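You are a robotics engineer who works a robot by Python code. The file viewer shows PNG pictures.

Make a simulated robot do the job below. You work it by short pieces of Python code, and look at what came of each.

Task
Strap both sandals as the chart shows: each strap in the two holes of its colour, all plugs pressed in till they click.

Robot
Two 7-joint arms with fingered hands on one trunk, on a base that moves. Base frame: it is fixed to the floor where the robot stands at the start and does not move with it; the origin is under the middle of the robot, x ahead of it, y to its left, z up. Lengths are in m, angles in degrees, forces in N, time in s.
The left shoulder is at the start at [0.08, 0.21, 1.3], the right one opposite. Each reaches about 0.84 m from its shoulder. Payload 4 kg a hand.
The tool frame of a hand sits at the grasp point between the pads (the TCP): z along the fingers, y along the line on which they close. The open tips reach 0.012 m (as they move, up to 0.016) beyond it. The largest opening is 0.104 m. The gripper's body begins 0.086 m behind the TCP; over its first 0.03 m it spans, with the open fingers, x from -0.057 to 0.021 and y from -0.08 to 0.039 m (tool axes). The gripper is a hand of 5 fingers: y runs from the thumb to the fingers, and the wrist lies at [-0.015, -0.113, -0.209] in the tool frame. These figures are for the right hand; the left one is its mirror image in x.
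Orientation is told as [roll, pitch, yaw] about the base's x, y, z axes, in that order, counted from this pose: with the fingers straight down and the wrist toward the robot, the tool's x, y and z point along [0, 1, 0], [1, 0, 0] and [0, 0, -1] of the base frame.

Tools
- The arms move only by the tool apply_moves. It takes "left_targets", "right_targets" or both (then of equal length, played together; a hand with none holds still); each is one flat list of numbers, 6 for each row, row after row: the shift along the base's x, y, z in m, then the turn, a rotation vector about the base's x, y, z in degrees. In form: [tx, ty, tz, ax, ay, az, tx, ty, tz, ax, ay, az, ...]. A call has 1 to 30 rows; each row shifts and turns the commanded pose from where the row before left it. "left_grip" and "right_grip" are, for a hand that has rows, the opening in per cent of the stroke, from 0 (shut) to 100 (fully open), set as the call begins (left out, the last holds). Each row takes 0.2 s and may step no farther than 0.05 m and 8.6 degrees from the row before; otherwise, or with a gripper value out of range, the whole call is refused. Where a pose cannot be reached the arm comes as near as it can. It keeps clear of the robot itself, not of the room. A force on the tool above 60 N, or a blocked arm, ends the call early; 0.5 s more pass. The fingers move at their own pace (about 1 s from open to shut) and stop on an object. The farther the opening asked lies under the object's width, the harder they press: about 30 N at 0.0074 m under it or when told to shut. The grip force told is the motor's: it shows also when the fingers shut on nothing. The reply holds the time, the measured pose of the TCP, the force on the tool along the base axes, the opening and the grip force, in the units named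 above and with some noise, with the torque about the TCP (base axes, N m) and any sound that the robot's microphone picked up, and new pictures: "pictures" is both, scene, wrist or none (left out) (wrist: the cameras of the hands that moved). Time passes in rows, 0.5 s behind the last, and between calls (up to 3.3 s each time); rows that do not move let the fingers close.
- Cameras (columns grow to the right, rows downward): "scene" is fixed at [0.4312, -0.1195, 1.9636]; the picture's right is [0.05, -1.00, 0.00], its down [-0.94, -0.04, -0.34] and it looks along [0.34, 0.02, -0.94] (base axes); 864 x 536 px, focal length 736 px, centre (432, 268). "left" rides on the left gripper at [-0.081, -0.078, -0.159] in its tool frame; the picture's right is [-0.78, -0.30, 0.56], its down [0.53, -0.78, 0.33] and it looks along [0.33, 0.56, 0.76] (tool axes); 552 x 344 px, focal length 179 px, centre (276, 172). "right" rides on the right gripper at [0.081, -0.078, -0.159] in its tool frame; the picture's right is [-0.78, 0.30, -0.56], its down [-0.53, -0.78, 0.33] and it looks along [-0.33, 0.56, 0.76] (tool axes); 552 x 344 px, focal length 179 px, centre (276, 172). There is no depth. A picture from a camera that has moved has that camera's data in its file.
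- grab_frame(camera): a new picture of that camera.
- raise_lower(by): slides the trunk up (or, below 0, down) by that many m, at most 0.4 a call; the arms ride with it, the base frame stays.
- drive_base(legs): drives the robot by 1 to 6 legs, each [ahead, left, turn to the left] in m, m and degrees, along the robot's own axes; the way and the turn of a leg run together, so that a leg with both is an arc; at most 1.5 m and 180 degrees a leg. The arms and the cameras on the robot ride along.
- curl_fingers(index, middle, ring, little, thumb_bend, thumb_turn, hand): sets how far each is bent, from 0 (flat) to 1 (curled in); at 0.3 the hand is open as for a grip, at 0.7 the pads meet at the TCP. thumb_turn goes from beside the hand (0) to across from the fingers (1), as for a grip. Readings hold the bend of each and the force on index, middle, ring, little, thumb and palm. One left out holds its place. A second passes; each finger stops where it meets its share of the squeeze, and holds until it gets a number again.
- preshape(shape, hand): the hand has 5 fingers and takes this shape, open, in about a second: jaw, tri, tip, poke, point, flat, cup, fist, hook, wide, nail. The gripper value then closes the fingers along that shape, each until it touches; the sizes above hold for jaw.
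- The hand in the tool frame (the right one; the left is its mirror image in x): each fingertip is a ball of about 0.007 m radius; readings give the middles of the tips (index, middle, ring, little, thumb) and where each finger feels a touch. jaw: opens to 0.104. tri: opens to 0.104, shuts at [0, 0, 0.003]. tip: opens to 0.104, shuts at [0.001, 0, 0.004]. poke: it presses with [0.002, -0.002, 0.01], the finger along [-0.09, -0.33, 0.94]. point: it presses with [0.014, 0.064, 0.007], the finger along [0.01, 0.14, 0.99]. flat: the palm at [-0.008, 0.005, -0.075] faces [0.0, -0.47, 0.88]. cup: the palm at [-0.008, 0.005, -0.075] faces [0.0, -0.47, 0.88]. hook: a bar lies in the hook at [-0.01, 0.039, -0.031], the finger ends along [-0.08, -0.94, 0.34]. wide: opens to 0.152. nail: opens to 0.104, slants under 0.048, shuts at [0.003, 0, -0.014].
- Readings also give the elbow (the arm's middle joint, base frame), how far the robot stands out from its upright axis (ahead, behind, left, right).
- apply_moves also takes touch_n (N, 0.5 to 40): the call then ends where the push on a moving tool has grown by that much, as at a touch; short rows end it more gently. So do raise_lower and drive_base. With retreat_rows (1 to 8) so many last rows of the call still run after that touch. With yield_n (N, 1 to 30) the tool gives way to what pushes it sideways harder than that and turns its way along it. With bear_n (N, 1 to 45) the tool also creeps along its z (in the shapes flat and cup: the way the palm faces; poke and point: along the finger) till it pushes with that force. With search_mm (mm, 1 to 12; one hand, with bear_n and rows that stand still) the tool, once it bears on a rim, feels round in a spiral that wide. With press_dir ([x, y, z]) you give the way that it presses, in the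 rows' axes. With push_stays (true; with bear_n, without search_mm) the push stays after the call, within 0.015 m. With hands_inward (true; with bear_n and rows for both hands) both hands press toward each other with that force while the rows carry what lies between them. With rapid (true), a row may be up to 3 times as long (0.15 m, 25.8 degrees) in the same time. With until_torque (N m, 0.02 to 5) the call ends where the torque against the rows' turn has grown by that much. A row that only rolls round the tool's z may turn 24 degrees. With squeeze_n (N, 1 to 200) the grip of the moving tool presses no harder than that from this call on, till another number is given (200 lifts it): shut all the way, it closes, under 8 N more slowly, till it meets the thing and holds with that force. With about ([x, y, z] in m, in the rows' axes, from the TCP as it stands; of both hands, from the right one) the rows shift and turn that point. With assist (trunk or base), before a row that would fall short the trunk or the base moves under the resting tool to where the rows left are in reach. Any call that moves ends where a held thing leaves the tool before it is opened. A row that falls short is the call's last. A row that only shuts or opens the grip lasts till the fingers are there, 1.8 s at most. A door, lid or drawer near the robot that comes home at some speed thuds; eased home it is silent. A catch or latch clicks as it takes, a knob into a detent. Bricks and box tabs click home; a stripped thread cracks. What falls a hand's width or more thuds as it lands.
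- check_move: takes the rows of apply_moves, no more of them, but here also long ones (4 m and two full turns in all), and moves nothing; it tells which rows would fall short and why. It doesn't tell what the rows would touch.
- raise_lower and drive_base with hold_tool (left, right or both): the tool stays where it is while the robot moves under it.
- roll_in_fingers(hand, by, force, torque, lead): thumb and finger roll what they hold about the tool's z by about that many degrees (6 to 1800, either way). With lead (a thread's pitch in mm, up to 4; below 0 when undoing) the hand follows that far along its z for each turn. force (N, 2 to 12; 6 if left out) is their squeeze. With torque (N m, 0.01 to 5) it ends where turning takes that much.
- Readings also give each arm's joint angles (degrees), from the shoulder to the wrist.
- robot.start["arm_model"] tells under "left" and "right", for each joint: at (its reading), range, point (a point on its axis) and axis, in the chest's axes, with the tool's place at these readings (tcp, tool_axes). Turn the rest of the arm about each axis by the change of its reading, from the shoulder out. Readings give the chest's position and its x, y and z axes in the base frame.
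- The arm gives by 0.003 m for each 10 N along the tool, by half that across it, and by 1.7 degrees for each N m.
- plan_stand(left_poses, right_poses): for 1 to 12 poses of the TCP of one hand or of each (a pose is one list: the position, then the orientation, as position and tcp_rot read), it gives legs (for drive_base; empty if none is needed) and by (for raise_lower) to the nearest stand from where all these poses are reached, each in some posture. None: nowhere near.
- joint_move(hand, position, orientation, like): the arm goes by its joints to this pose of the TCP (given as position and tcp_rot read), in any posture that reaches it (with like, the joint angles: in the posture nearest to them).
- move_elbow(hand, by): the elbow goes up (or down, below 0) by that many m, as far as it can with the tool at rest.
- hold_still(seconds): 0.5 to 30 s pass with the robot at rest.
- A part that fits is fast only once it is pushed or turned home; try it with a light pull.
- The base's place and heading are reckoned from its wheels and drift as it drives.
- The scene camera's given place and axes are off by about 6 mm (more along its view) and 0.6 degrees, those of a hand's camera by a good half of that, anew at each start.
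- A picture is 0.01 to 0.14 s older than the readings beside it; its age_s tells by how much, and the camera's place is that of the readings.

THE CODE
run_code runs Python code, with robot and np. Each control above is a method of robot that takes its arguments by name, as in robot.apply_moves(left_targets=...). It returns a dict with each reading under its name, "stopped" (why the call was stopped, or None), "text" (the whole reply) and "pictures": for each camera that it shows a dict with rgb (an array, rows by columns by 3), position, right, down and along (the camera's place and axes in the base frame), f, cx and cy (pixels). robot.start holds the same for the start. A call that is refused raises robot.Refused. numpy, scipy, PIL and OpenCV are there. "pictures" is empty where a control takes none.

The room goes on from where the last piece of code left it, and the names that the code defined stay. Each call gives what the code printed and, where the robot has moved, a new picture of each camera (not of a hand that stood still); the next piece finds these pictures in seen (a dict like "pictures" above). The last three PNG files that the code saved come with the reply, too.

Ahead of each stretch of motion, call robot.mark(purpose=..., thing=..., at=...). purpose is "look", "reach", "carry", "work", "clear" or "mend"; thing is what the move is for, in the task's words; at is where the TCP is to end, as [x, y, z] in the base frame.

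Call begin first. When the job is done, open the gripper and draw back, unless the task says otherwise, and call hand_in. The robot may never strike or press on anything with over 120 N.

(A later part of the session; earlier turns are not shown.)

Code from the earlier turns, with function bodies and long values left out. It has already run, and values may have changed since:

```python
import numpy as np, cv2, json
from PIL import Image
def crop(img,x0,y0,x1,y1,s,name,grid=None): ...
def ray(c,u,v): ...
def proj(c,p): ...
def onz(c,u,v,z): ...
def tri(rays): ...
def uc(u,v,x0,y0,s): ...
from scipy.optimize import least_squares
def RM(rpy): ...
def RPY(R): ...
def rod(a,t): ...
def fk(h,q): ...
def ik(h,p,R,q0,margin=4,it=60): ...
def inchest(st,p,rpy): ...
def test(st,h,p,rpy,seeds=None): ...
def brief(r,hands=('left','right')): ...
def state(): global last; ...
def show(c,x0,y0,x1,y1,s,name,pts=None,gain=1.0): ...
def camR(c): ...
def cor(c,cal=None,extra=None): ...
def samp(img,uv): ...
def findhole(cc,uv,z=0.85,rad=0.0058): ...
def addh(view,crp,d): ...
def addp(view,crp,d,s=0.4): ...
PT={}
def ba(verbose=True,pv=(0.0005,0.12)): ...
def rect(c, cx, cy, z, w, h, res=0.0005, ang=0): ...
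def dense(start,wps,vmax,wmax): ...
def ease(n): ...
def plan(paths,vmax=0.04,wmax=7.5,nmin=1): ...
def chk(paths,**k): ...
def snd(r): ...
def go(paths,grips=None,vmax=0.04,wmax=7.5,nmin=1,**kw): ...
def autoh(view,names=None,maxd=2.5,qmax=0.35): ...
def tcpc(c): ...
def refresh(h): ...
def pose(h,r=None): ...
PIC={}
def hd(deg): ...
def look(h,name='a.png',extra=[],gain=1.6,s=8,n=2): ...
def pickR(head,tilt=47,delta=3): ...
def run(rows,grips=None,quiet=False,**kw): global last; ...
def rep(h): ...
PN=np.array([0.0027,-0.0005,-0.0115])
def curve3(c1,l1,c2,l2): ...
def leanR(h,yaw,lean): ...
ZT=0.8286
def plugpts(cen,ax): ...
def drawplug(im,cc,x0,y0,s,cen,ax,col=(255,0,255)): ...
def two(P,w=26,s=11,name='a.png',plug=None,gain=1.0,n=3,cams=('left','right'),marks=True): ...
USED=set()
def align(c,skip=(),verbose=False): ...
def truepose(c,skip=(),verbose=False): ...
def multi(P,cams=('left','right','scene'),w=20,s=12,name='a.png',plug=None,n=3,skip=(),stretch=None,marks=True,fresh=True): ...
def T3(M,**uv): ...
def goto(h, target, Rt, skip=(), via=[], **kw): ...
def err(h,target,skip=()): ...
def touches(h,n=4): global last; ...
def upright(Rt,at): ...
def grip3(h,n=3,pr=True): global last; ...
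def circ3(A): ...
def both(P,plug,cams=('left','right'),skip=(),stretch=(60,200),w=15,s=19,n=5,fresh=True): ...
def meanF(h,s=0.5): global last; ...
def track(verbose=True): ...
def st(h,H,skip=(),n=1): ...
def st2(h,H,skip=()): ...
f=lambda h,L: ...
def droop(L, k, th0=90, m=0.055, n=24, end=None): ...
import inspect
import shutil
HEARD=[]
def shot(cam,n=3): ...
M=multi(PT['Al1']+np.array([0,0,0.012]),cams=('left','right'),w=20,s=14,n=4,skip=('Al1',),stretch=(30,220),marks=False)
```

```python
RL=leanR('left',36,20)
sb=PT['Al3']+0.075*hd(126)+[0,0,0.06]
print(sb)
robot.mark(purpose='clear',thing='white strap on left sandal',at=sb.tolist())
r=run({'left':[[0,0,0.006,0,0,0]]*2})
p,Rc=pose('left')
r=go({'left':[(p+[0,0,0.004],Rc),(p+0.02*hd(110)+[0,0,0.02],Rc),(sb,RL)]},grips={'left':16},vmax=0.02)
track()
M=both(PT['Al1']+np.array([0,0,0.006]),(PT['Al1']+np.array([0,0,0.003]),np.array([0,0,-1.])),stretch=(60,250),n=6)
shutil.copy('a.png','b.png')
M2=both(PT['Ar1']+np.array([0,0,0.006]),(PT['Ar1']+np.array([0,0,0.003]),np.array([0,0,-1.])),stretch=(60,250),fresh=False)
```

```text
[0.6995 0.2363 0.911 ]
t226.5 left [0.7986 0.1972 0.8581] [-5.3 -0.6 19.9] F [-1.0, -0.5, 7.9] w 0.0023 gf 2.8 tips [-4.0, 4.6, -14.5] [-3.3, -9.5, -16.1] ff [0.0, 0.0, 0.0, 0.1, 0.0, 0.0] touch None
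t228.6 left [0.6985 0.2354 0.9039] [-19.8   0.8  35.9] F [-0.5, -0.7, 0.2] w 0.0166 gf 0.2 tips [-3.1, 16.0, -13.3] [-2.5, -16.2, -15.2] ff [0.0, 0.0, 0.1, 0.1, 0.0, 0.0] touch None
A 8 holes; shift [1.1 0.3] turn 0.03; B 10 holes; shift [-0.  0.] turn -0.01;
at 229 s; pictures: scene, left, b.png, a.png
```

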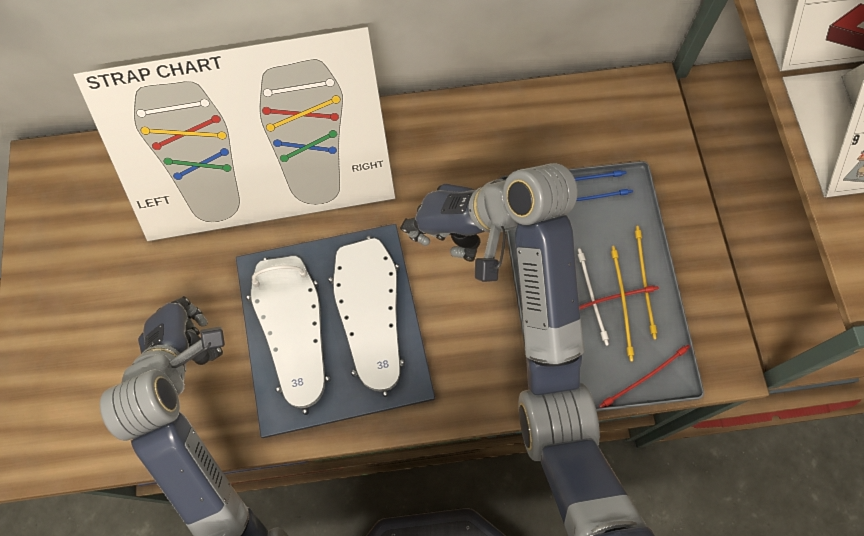

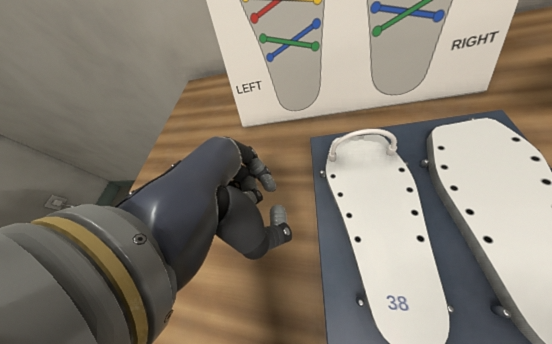

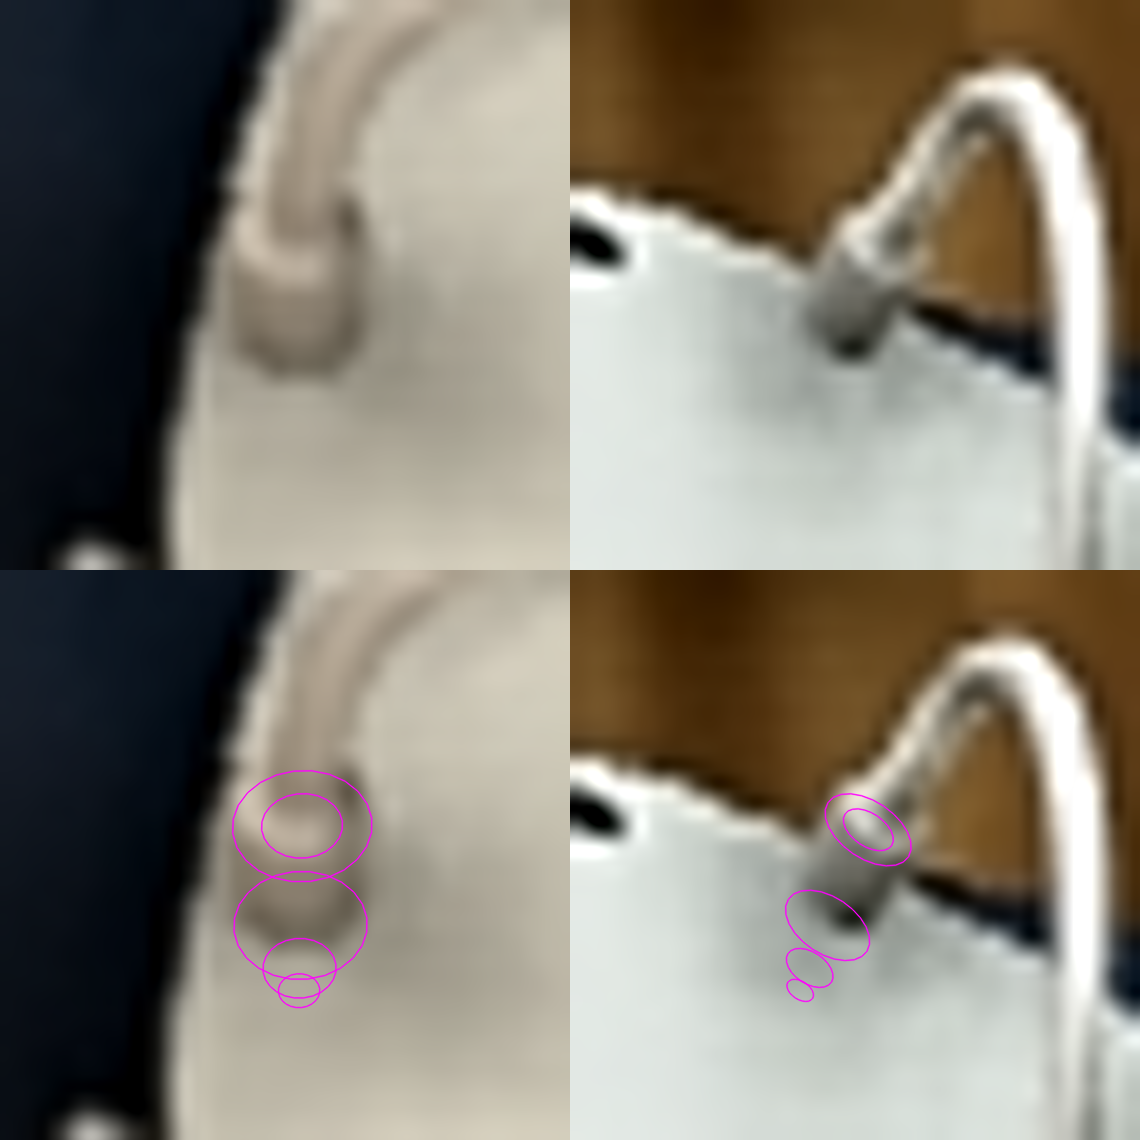

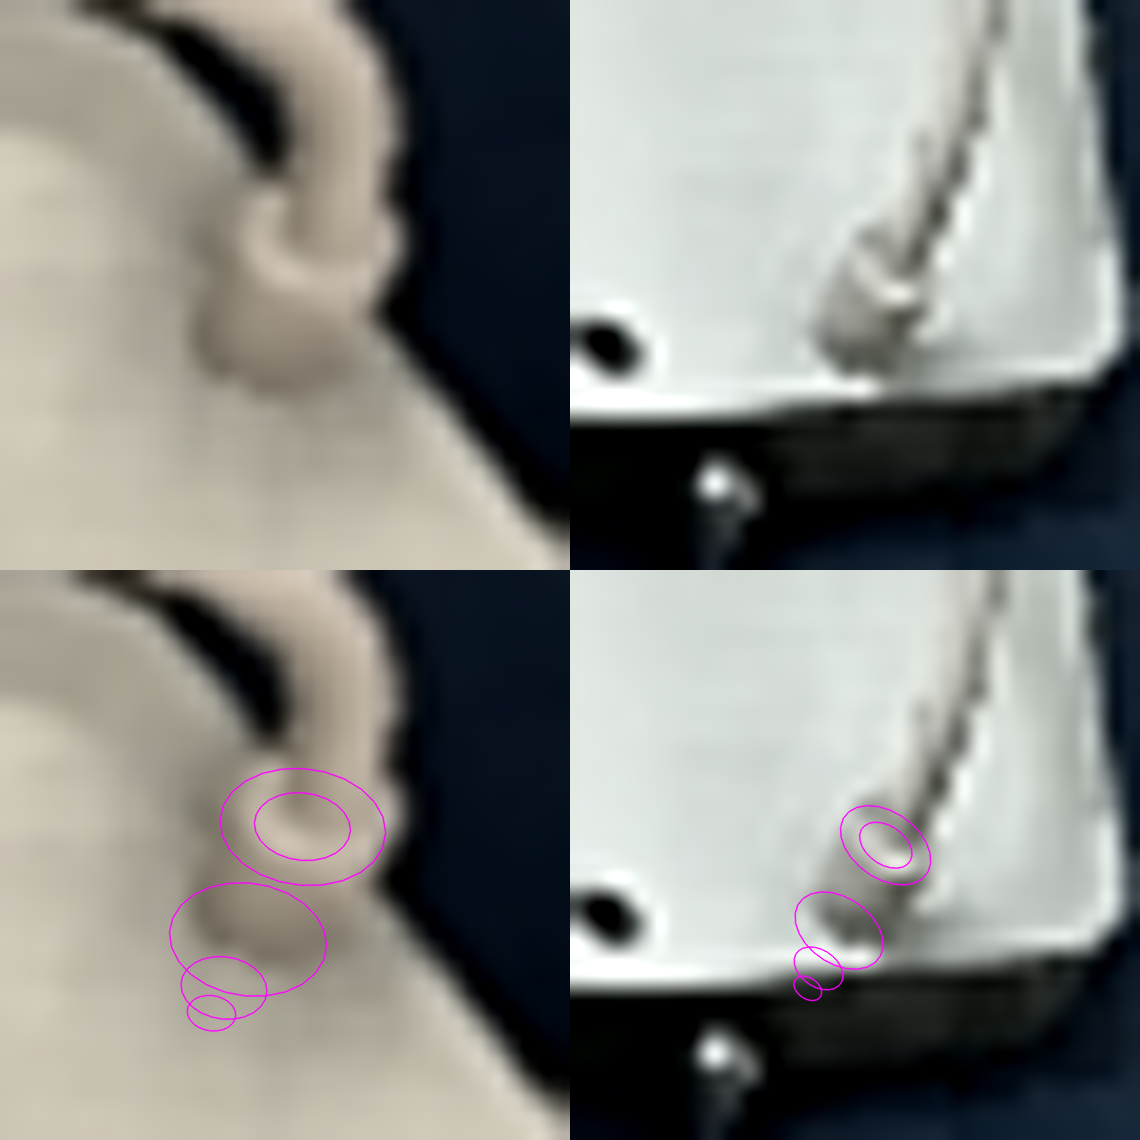

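```python
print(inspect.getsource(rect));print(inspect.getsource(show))
def plugpts(cen,ax):
    ax=ax/np.linalg.norm(ax);u=np.cross(ax,[1,0.01,0.02]);u/=np.linalg.norm(u);v=np.cross(ax,u);t=np.linspace(0,2*np.pi,25)
    ring=lambda s,r:cen+s*ax+r*(np.outer(np.cos(t),u)+np.outer(np.sin(t),v))
    return [ring(-.006,.005),ring(.006,.005),ring(.0135,.0028),ring(.017,.0016),ring(-.006,.0029)]
c,_=shot('scene',8);cs=cor(c);PIC['scene']=c
im=rect(cs,0.70,-0.43,ZT,0.2,0.2,res=0.0002)
print(type(im),np.shape(im))
Image.fromarray(np.clip(np.array(im)*1.3,0,255).astype(np.uint8)).save('a.png')
```

```text
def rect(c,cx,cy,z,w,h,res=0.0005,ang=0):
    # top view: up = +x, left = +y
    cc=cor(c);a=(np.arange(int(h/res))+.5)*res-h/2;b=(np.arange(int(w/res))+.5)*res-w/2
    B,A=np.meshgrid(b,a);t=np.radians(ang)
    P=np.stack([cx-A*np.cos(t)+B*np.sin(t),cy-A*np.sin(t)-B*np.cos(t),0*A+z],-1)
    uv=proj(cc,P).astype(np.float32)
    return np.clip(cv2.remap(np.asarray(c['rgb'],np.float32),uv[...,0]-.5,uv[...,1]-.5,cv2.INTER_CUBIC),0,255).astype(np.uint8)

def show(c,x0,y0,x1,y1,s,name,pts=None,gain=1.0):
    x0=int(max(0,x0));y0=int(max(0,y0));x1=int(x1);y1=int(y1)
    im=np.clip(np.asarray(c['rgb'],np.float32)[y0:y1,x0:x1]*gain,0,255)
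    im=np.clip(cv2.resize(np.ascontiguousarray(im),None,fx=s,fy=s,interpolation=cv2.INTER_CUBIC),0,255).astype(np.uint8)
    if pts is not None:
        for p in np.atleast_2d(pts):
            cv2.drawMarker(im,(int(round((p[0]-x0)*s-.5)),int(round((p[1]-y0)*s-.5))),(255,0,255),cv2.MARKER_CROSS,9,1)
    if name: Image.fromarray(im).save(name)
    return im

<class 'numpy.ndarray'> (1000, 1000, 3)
at 229 s; pictures: a.png
```

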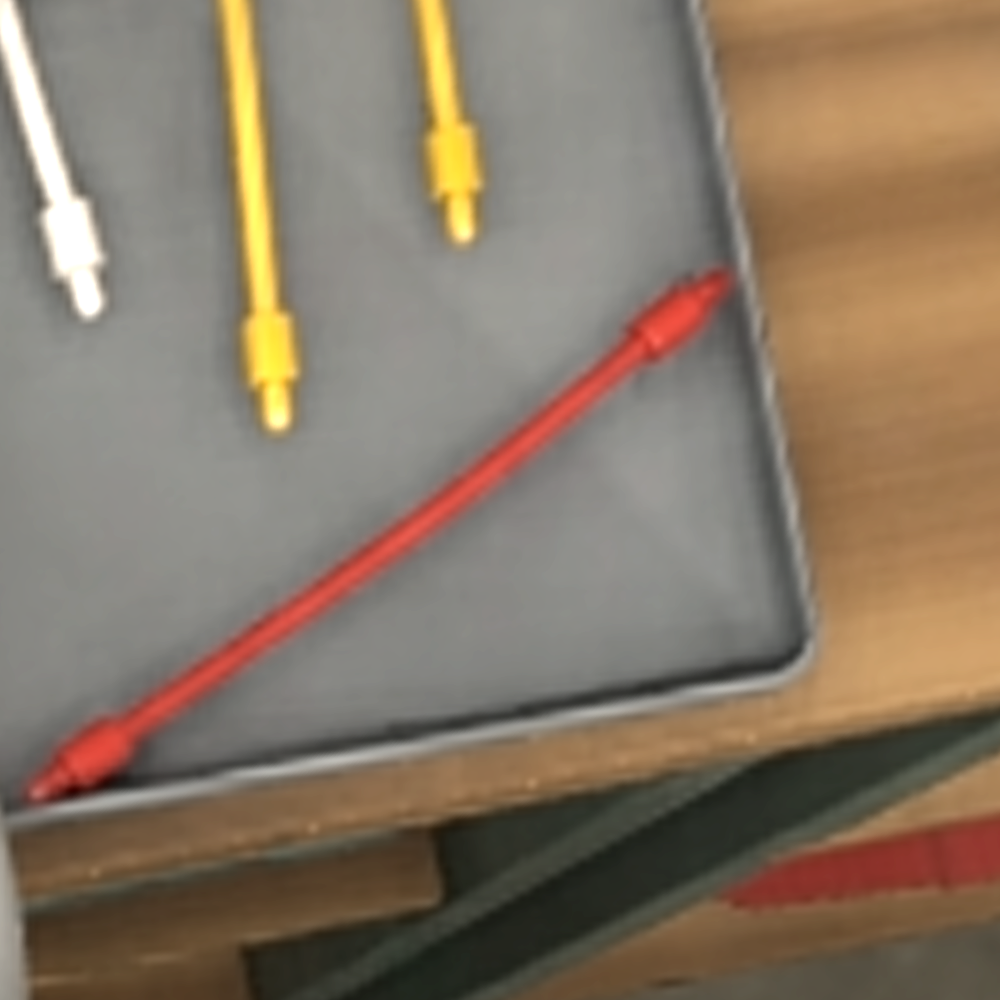

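```python
def topview(c,cx,cy,z,w,h,res=0.0002,name='a.png',gain=1.3,pts=None):
    im=np.clip(rect(c,cx,cy,z,w,h,res=res)*gain,0,255).astype(np.uint8)
    f=lambda u,v:np.array([cx-(v-im.shape[0]/2)*res,cy-(u-im.shape[1]/2)*res,z])
    if pts is not None:
        for p in np.atleast_2d(pts):
            cv2.drawMarker(im,(int(round(im.shape[1]/2-(p[1]-cy)/res)),int(round(im.shape[0]/2-(p[0]-cx)/res))),(255,0,255),cv2.MARKER_CROSS,11,1)
    Image.fromarray(im).save(name);return f
TV=topview(c,0.70,-0.43,ZT,0.2,0.2,pts=[[.730,-.483],[.644,-.366],[.726,-.411],[.762,-.44],[.748,-.362]])
```

```text
at 229 s; pictures: a.png
```

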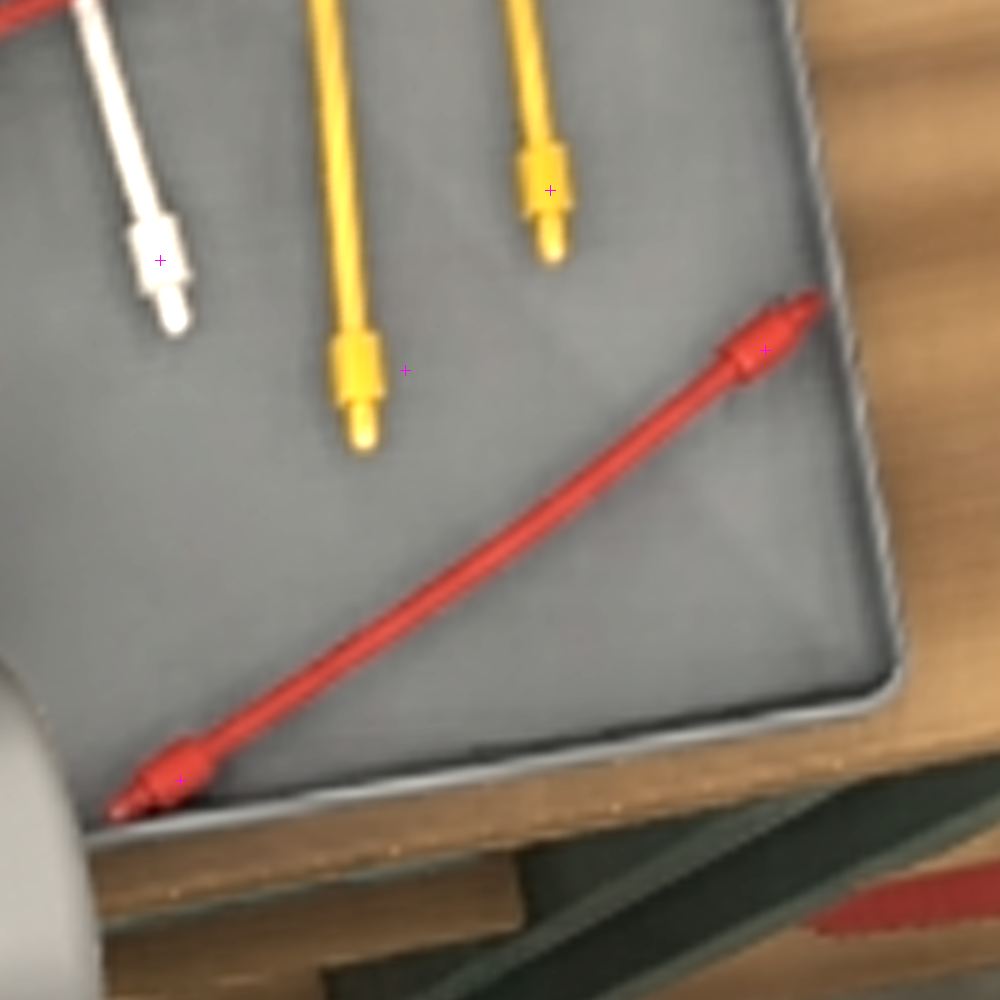

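```python
from scipy.optimize import minimize
def chroma(rgb,col):
    r,g,b=[np.asarray(rgb,np.float32)[...,i] for i in range(3)];s=r+g+b+40
    if col=='red': return np.clip((r-1.75*np.maximum(g,b))/s/0.10,0,1)
    if col=='yellow': return np.clip(((np.minimum(r,g*1.15)-b)/s-0.2)/0.12,0,1)
    if col=='blue': return np.clip(((b-r)/s-0.13)/0.14,0,1)
    if col=='green': return np.clip(((g-r)/s-0.03)/0.14,0,1)
def plugmask(cc,cen,ax,x0,y0,w,ss=8,cord=0.008):
    ax=ax/np.linalg.norm(ax);u=np.cross(ax,[1,0.013,0.021]);u/=np.linalg.norm(u);v=np.cross(ax,u);t=np.linspace(0,2*np.pi,20,endpoint=False)
    ring=lambda s,r:cen+s*ax+r*(np.outer(np.cos(t),u)+np.outer(np.sin(t),v))
    m=np.zeros((w*ss,w*ss),np.uint8)
    for parts in ([(-.006,.005),(.006,.005)],[(.006,.0027),(.0135,.0027),(.0155,.002),(.0165,.001)],[(-.006,.00275),(-.006-cord,.00275)]):
        q=(proj(cc,np.vstack([ring(*p) for p in parts]))-[x0,y0])*ss-.5
        cv2.fillConvexPoly(m,cv2.convexHull(np.round(q*16).astype(np.int32)),255,cv2.LINE_AA,4)
    return cv2.GaussianBlur(cv2.resize(m.astype(np.float32)/255,(w,w),interpolation=cv2.INTER_AREA),(0,0),0.55)
def fitplug(ccs,cen,ax,col,sp=(.004,.004,.004),sa=20,iters=2,occl=True):
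    cen=np.array(cen,float);ax=np.array(ax,float)/np.linalg.norm(ax);c0=cen.copy();a0=ax.copy();sp=np.array(sp)
    u=np.cross(a0,[0.02,0.01,1.0]) if abs(a0[2])<.9 else np.cross(a0,[1.,0,0]);u/=np.linalg.norm(u);v=np.cross(a0,u)
    def un(x):
        a=a0+np.tan(np.radians(sa))*(x[3]*u+x[4]*v);return c0+x[:3]*sp,a/np.linalg.norm(a)
    x=np.zeros(5)
    for it,blur in enumerate([2.0,0.8,0.01][-iters-1:]):
        cen,ax=un(x);W=[]
        for cc in ccs:
            d=(cen-cc['position'])@cc['along'];w=int(cc['f']*0.024/d*1.3)+4;uv=proj(cc,cen+0.002*ax);x0,y0=int(uv[0])-w,int(uv[1])-w
            im=cv2.copyMakeBorder(np.asarray(cc['rgb'],np.float32),80,80,80,80,cv2.BORDER_REPLICATE)[y0+80:y0+80+2*w,x0+80:x0+80+2*w]
            ob=chroma(im,col);m=plugmask(cc,cen,ax,x0,y0,2*w,cord=0.001)
            k=max(3,int(cc['f']*0.004/d))*2+1
            wt=(cv2.dilate((m>.3).astype(np.uint8),cv2.getStructuringElement(cv2.MORPH_ELLIPSE,(k,k)))>0).astype(np.float32)
            W.append((cc,x0,y0,2*w,ob,wt))
        def res(x):
            cen,ax=un(x)
            return np.concatenate([(cv2.GaussianBlur(plugmask(cc,cen,ax,x0,y0,w)-ob,(0,0),blur)*wt).ravel()/.25 for cc,x0,y0,w,ob,wt in W]+[x])
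        def jac(x):
            J=[]
            for i in range(5):
                e=np.zeros(5);e[i]=min(1,.0004/sp[i]) if i<3 else 2.5/sa;J.append((res(x+e)-res(x-e))/(2*e[i]))
            return np.array(J).T
        x=least_squares(res,x,jac,max_nfev=25).x
    return un(x)
def axinfo(a): return 'heading %.0f elev %.0f'%(np.degrees(np.arctan2(a[1],a[0])),np.degrees(np.arcsin(a[2])))
G,ax=fitplug([cs],[.731,-.482,ZT],hd(-52),'red',sp=(.003,.003,.00005))
print(G,axinfo(ax))
Rg=RM([-20,0,15]);pg=G-Rg@PN
pre=pg+[0,0,0.022]
path={'right':[(np.array([0.77,-0.36,0.93]),RM([-12,0,35])),(pre+[0,0,0.02],Rg),(pre,Rg)]}
print(chk(path))
robot.mark(purpose='reach',thing='red strap in the tray',at=pg.tolist())
r=go(path,grips={'right':19})
M=multi(G,cams=('right',),w=28,s=16,n=4,plug=(G,ax),marks=False)
G2,ax2=fitplug([M['right']],G,ax,'red',sp=(.003,.003,.00005));print(G2,axinfo(ax2),(G2-G)*1000)
```

```text
[ 0.7305 -0.4815  0.8286] heading -52 elev -10
right 13 rows; model err 0.0 q end [ 71.  13. -36. 108.  17. -77. -42.] elbow [ 0.37 -0.37  0.88]
every row is in reach
right fingertips at the last pose, as now bent (base frame): [[0.753, -0.476, 0.852], [0.726, -0.482, 0.887], [0.726, -0.494, 0.9], [0.728, -0.503, 0.911], [0.708, -0.487, 0.853]]
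None
t231.7 right [ 0.7328 -0.4875  0.84  ] [-20.2   0.2  14.9] F [0.6, 0.7, -0.8] w 0.0206 gf 0.1 tips [3.4, 17.2, -14.1] [1.7, -17.9, -15.8] ff [0.1, 0.0, 0.0, 0.0, 0.0, 0.1] touch None
[ 0.7289 -0.4799  0.8286] heading -50 elev -6 [-1.6372  1.5883 -0.0168]
at 232 s; pictures: scene, right, a.png
```

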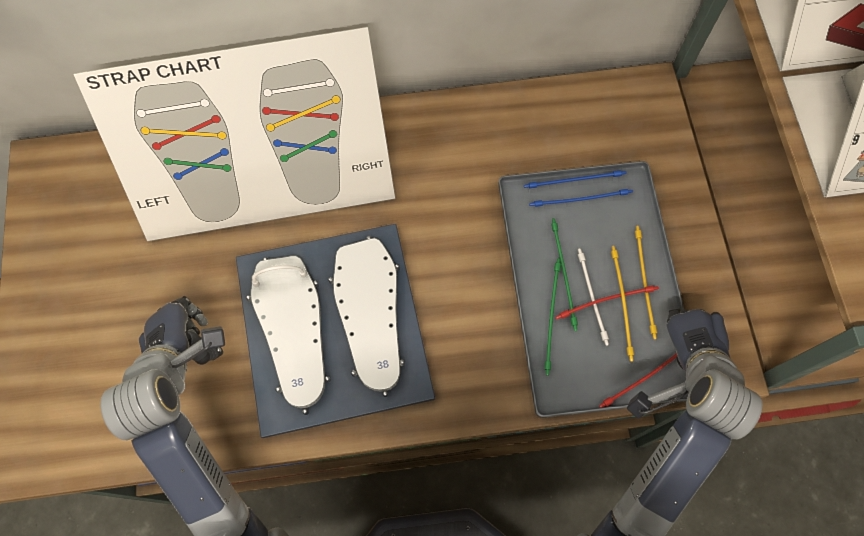

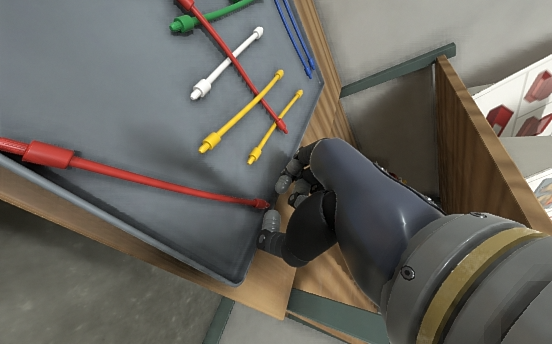

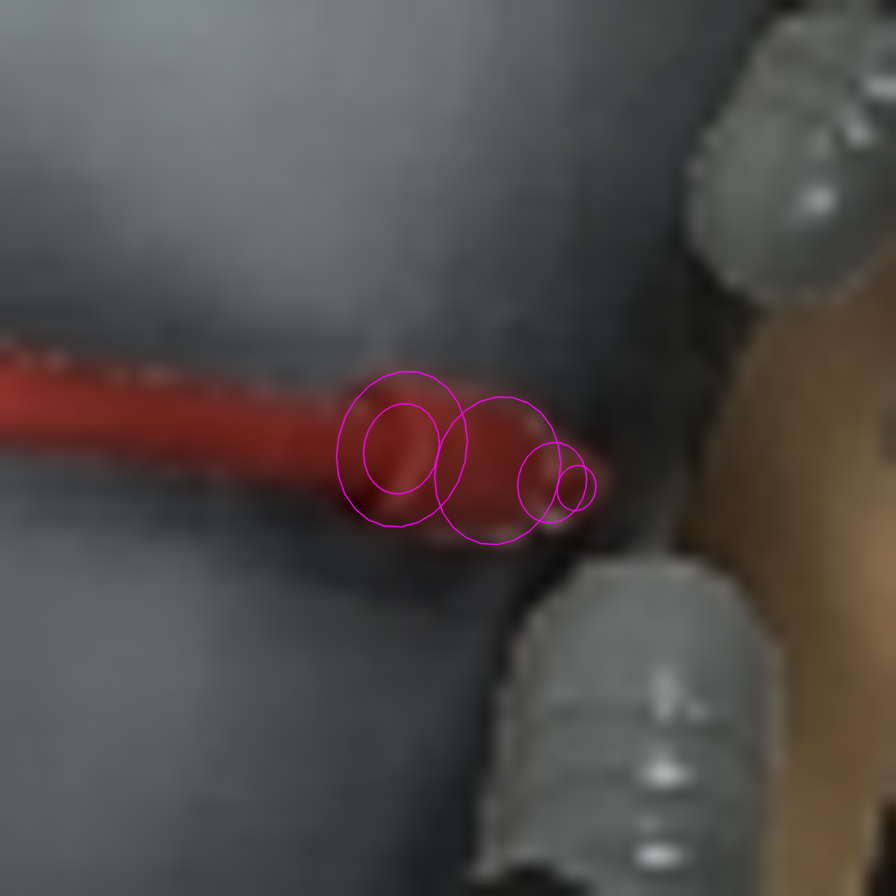

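```python
G=np.array([0.7303,-0.4811,ZT]);pg=G-Rg@PN
print(pg)
r=go({'right':[(pg+[0,0,0.006],Rg),(pg+[0,0,-0.002],Rg)]},vmax=0.005,touch_n=2.5)
p,Rc=pose('right');print('pinch-G',((p+Rc@PN-G)*1000).round(1))
M=multi(G,cams=('right',),w=28,s=12,n=3,plug=(G,hd(-52)),marks=False)
```

```text
[ 0.7325 -0.4872  0.8187]
t233.6 right [ 0.7324 -0.4874  0.821 ] [-19.9  -0.2  15. ] F [0.0, 0.4, 1.5] w 0.02 gf 0.1 tips [3.4, 17.2, -14.1] [1.7, -17.9, -15.8] ff [1.4, 0.1, 0.1, 0.0, 0.0, 0.0] touch [[5.5, 12.3, -7.4], None, None, None, None]
   >> stopped in row 6 (right hand): the force on the tool changed by as much as was asked; the commanded pose now l {}
pinch-G [-0.1 -0.2  2.2]
at 234 s; pictures: scene, right, a.png
```

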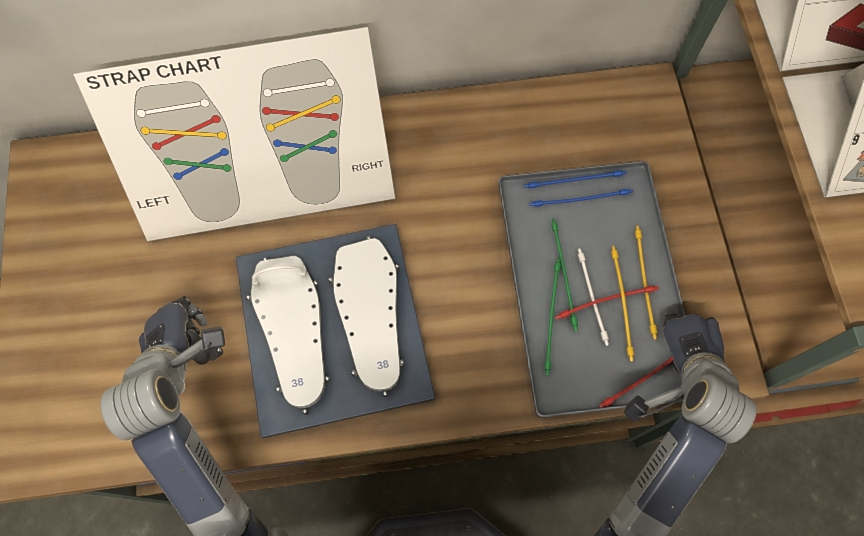

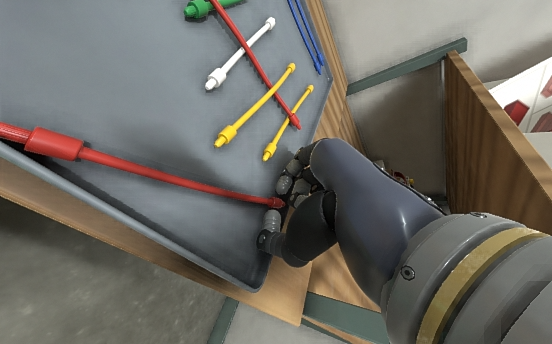

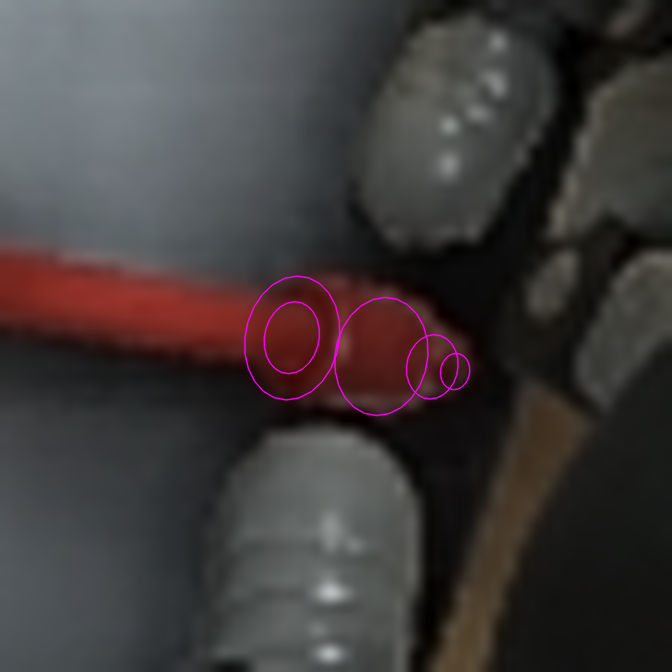

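```python
r=run({'right':[[0]*6]*5},grips={'right':0},squeeze_n=5,bear_n=3,press_dir=[0,0,-1])
robot.mark(purpose='carry',thing='red strap',at=(PT['Al3']+[0,-0.03,0.175]).tolist())
r=run({'right':[[0,0.001,0.006,0,0,0]]+[[0,0.002,0.008,0,0,0]]*3})
p,Rc=pose('right')
M=multi(p+Rc@PN,cams=('right',),w=28,s=12,n=3,plug=(p+Rc@PN,hd(-70)),marks=False)
```

```text
t235.5 right [ 0.7327 -0.4871  0.8209] [-19.9  -0.2  15. ] F [0.56, -0.48, 2.86] w 0.0054 gf 5.5 tips [4.7, 7.8, -13.8] [2.8, -12.5, -16.2] ff [7.8, 0.0, 0.1, 0.1, 4.3, 0.0] touch [[3.9, 4.0, -8.6], None, None, None, [1.4, -7.1, -11.1]]
t236.6 right [ 0.7316 -0.4805  0.849 ] [-20.   -0.1  15.1] F [-0.6, -0.1, 0.7] w 0.0054 gf 3.3 tips [4.4, 8.6, -14.3] [2.2, -12.2, -15.8] ff [2.4, 0.0, 0.0, 0.0, 2.2, 0.0] touch [[0.3, 3.3, -9.4], None, None, None, [4.3, -6.4, -13.0]]
at 237 s; pictures: scene, right, a.png
```

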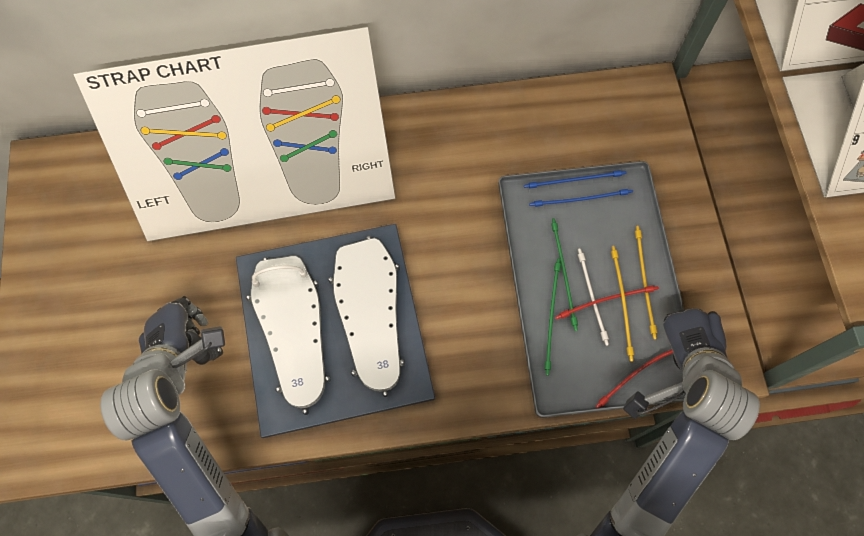

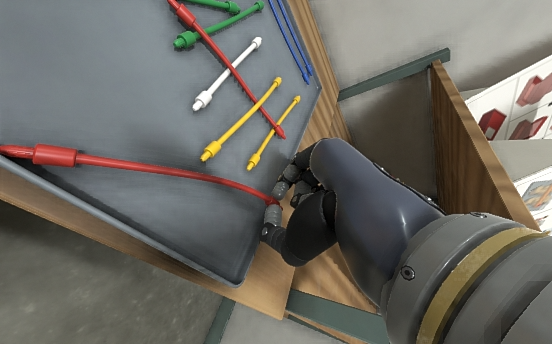

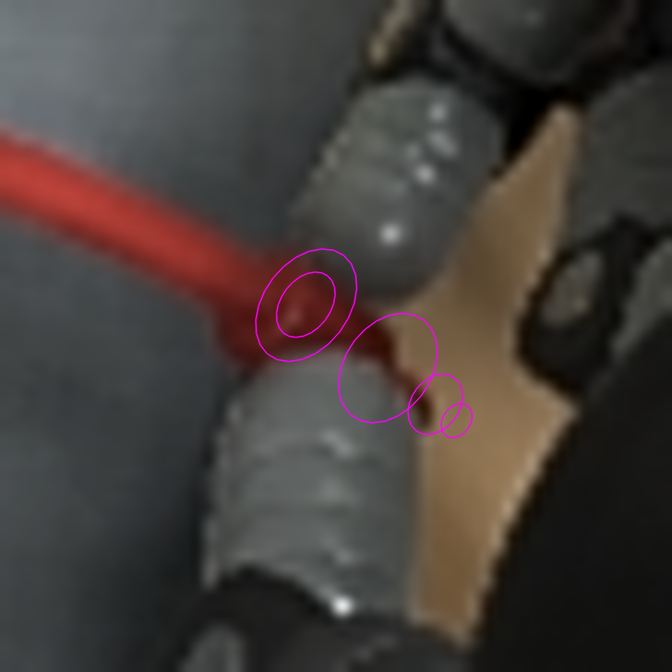

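```python
Rh=leanR('right',36,0)
def tcpfor(P,R_,pt=None): return np.array(P,float)-R_@(PN if pt is None else pt)
Pend=PT['Al3']-0.025*hd(126)+[0,0,0.198]
R1=RM([-18,0,22]);R2=RM([-12,0,30])
path={'right':[(tcpfor([0.715,-0.455,0.925],R1),R1),(tcpfor([0.685,-0.41,1.0],R2),R2),(tcpfor([0.69,-0.33,1.05],R2),R2),(tcpfor([0.73,0.0,1.06],Rh),Rh),(tcpfor(Pend,Rh),Rh)]}
chk(path)
r=go(path,vmax=0.032)
p,Rc=pose('right')
M=multi(PT['Al3']+[0,0,0.035],cams=('left','right','scene'),w=50,s=4,n=3,marks=False)
Image.fromarray(np.clip(PIC['left']['rgb'],0,255).astype(np.uint8)).resize((1104,688),Image.LANCZOS).save('b.png')
```

```text
right 20 rows; model err 0.0001 q end [-14.  90. -73.  55.  56. -75.  42.] elbow [ 0.63 -0.21  1.17]
every row is in reach
right fingertips at the last pose, as now bent (base frame): [[0.765, 0.162, 1.051], [0.763, 0.144, 1.091], [0.771, 0.13, 1.099], [0.776, 0.119, 1.104], [0.749, 0.149, 1.052]]
t242.9 right [0.7615 0.1542 1.0364] [ 0.1 -0.3 35.8] F [-0.3, 0.5, 0.1] w 0.0035 gf 3.4 tips [4.1, 8.3, -13.8] [2.2, -12.2, -15.8] ff [3.3, 0.1, 0.0, 0.0, 3.5, 0.1] touch [[0.7, 3.0, -8.3], None, None, None, [0.9, -7.0, -8.4]]
at 243 s; pictures: scene, right, a.png, b.png
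```

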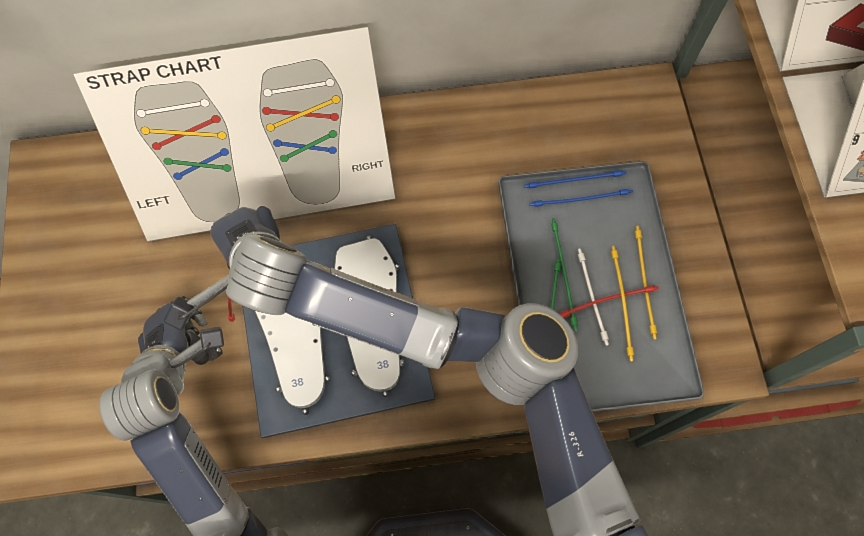

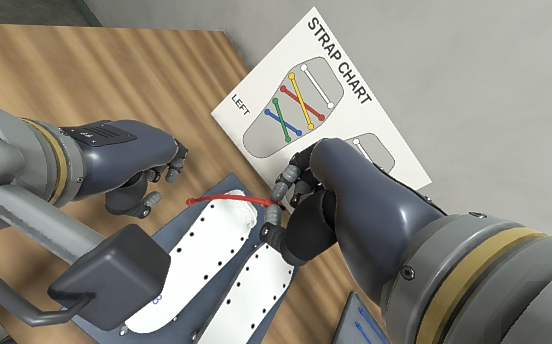

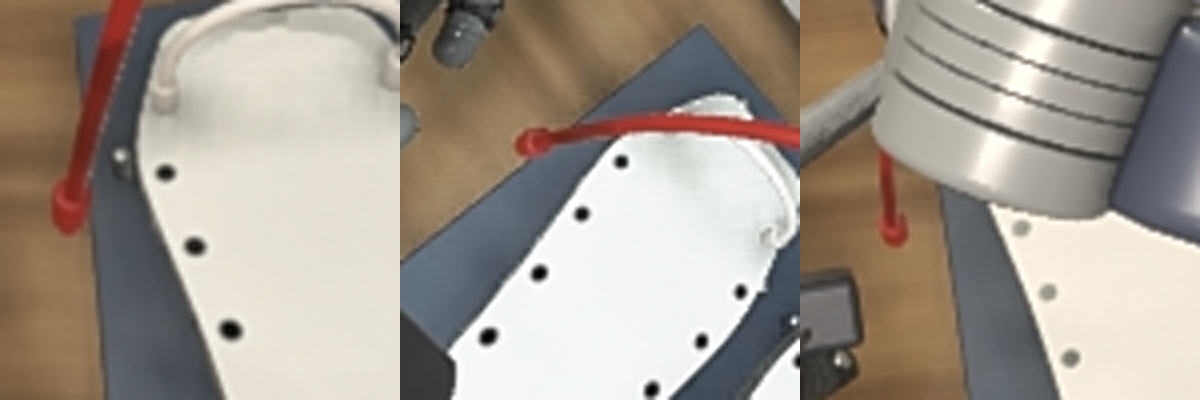

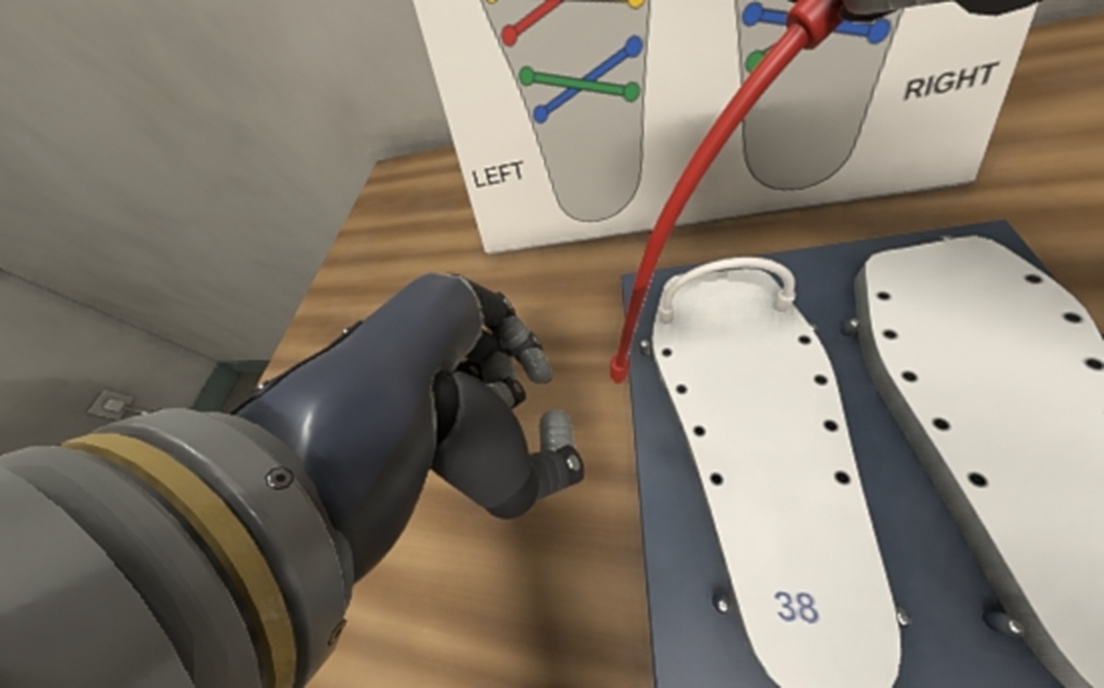

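```python
q=T3(M,left=(70,207),right=(535,143),scene=(893,232));print(q)
q=q[0] if isinstance(q,tuple) else q
cen,ax=fitplug([M['left'],M['right'],M['scene']],q,np.array([0,0.1,-1]),'red')
print(cen,axinfo(ax),'tip',cen+.0165*ax,'tip-H',((cen+.0165*ax-PT['Al3'])*1000).round(1))
p,Rc=pose('right');print('lower-pinch',cen-(p+Rc@PN))
M=multi(cen,cams=('left','right','scene'),w=14,s=14,plug=(cen,ax),fresh=False,marks=False)
```

```text
(array([0.7223, 0.2056, 0.9157]), [0.0002, 0.0008, 0.0006])
[0.7243 0.2063 0.914 ] heading 109 elev -80 tip [0.7234 0.209  0.8977] tip-H [-20.2  33.5  46.7]
lower-pinch [-0.0351  0.0503 -0.1339]
at 243 s; pictures: a.png
```

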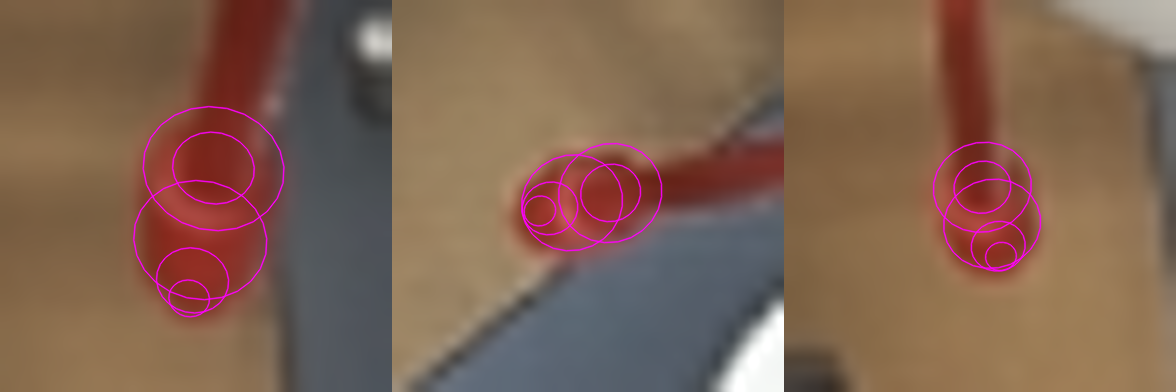

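```python
def plugmask(cc,cen,ax,x0,y0,w,ss=8,cord=0.010,g=0.0):
    ax=ax/np.linalg.norm(ax);u=np.cross(ax,[1,0.013,0.021]);u/=np.linalg.norm(u);v=np.cross(ax,u);t=np.linspace(0,2*np.pi,20,endpoint=False)
    ring=lambda s,r:cen+s*ax+r*(np.outer(np.cos(t),u)+np.outer(np.sin(t),v))
    m=np.zeros((w*ss,w*ss),np.uint8)
    for parts in ([(-.006-g,.005+g),(.006+g,.005+g)],[(.006,.0026+g),(.0135,.0026+g),(.0152+g*.7,.0019+g*.7),(.016+g,.0008)],[(-.006,.00275+g),(-.006-cord,.00275+g)]):
        q=(proj(cc,np.vstack([ring(*p) for p in parts]))-[x0,y0])*ss-.5
        cv2.fillConvexPoly(m,cv2.convexHull(np.round(q*16).astype(np.int32)),255,cv2.LINE_8,4)
    return cv2.GaussianBlur(cv2.resize(m.astype(np.float32)/255,(w,w),interpolation=cv2.INTER_AREA),(0,0),0.55)
def fitplug(ccs,cen,ax,col,sp=(.004,.004,.004),sa=20,vb=False):
    cen=np.array(cen,float);ax=np.array(ax,float)/np.linalg.norm(ax);c0=cen.copy();a0=ax.copy();sp=np.array(sp);nc=len(ccs)
    u=np.cross(a0,[0.02,0.01,1.0]) if abs(a0[2])<.9 else np.cross(a0,[1.,0,0]);u/=np.linalg.norm(u);v=np.cross(a0,u)
    def un(x):
        a=a0+np.tan(np.radians(sa))*(x[3]*u+x[4]*v);return c0+x[:3]*sp,a/np.linalg.norm(a)
    x=np.zeros(5+nc)
    for blur in [2.0,0.8,0.3]:
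        cen,ax=un(x);W=[]
        for cc in ccs:
            d=(cen-cc['position'])@cc['along'];w=int(cc['f']*0.024/d*1.3)+4;uv=proj(cc,cen+0.002*ax);x0,y0=int(uv[0])-w,int(uv[1])-w
            im=cv2.copyMakeBorder(np.asarray(cc['rgb'],np.float32),80,80,80,80,cv2.BORDER_REPLICATE)[y0+80:y0+80+2*w,x0+80:x0+80+2*w]
            ob=chroma(im,col);m=plugmask(cc,cen,ax,x0,y0,2*w,cord=0.001)
            k=max(3,int(cc['f']*0.004/d))*2+1
            wt=(cv2.dilate((m>.3).astype(np.uint8),cv2.getStructuringElement(cv2.MORPH_ELLIPSE,(k,k)))>0).astype(np.float32)
            W.append((cc,x0,y0,2*w,ob,wt))
        def res(x):
            cen,ax=un(x)
            return np.concatenate([(cv2.GaussianBlur(plugmask(cc,cen,ax,x0,y0,w,cord=.02,g=.0003+.0005*x[5+i])-ob,(0,0),blur)*wt).ravel()/.25 for i,(cc,x0,y0,w,ob,wt) in enumerate(W)]+[x])
        def jac(x):
            J=[]
            for i in range(len(x)):
                e=np.zeros(len(x));e[i]=min(1,.0004/sp[i]) if i<3 else (2.5/sa if i<5 else .5);J.append((res(x+e)-res(x-e))/(2*e[i]))
            return np.array(J).T
        x=least_squares(res,x,jac,max_nfev=20).x
    if vb:print('grow',(.3+.5*x[5:]).round(2),'cost',(res(x)**2).sum().round(0))
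    return un(x)
cen,ax=fitplug([M['left'],M['right'],M['scene']],cen+.002*ax,ax,'red',vb=True)
print(cen,axinfo(ax),'tip-H',((cen+.016*ax-PT['Al3'])*1000).round(1))
M=multi(cen,cams=('left','right','scene'),w=14,s=14,plug=(cen,ax),fresh=False,marks=False)
```

```text
grow [-0.76 -0.95 -0.97] cost 150.0
[0.7228 0.2058 0.9162] heading 121 elev -78 tip-H [-22.5  33.1  49.5]
at 243 s; pictures: a.png
```

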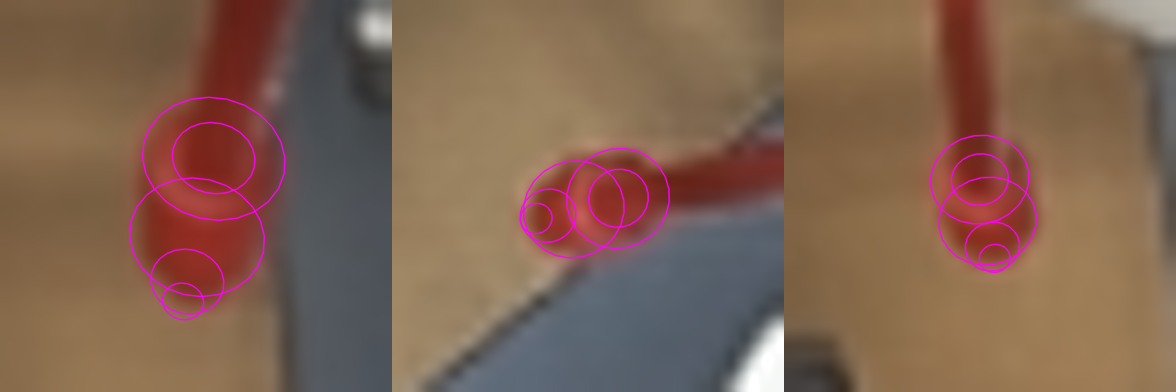

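```python
def hang(H,cen,ax,col,cams=('left','right'),skip=(),n=4,w=14,s=18,fit=True,sa=8):
    M=multi(cen,cams=cams,skip=skip,n=n,w=w,s=s,marks=False)
    if fit: cen,ax=fitplug([M[c_] for c_ in cams],cen,ax,col,vb=True,sa=sa)
    print(cen,axinfo(ax),'tip-H',((cen+.016*ax-H)*1000).round(1),'top',((cen-.006*ax-H)*1000).round(1))
    M=both(cen+.004*ax,(cen,ax),cams=cams,skip=skip,stretch=None,w=w,s=s,fresh=False)
    return cen,ax,M
H=PT['Al3'];d=H-0.004*ax-(cen+.016*ax)
p,Rc=pose('right')
robot.mark(purpose='carry',thing='red strap (first plug to left sandal, outer hole 3)',at=(p+d).tolist())
r=go({'right':[(p+d*[.85,.85,.5],Rc),(p+d,Rc)]},vmax=0.014)
cen,ax,M=hang(H,cen+(pose('right')[0]-p),ax,'red',skip=('Al3',))
```

```text
t244.5 right [0.7839 0.1201 0.9923] [ 0.2 -0.1 35.8] F [-0.2, -0.1, -0.4] w 0.0035 gf 3.3 tips [4.1, 8.3, -13.8] [2.2, -12.2, -15.8] ff [3.3, 0.0, 0.0, 0.0, 3.6, 0.1] touch [[-0.4, 3.2, -8.4], None, None, None, [1.5, -7.0, -7.9]]
grow [-1.15 -1.32] cost 112.0
[0.7444 0.1725 0.869 ] heading 131 elev -75 tip-H [-1.8 -0.   2.5] top [ 1.8 -4.2 23.8]
at 245 s; pictures: scene, right, a.png
```

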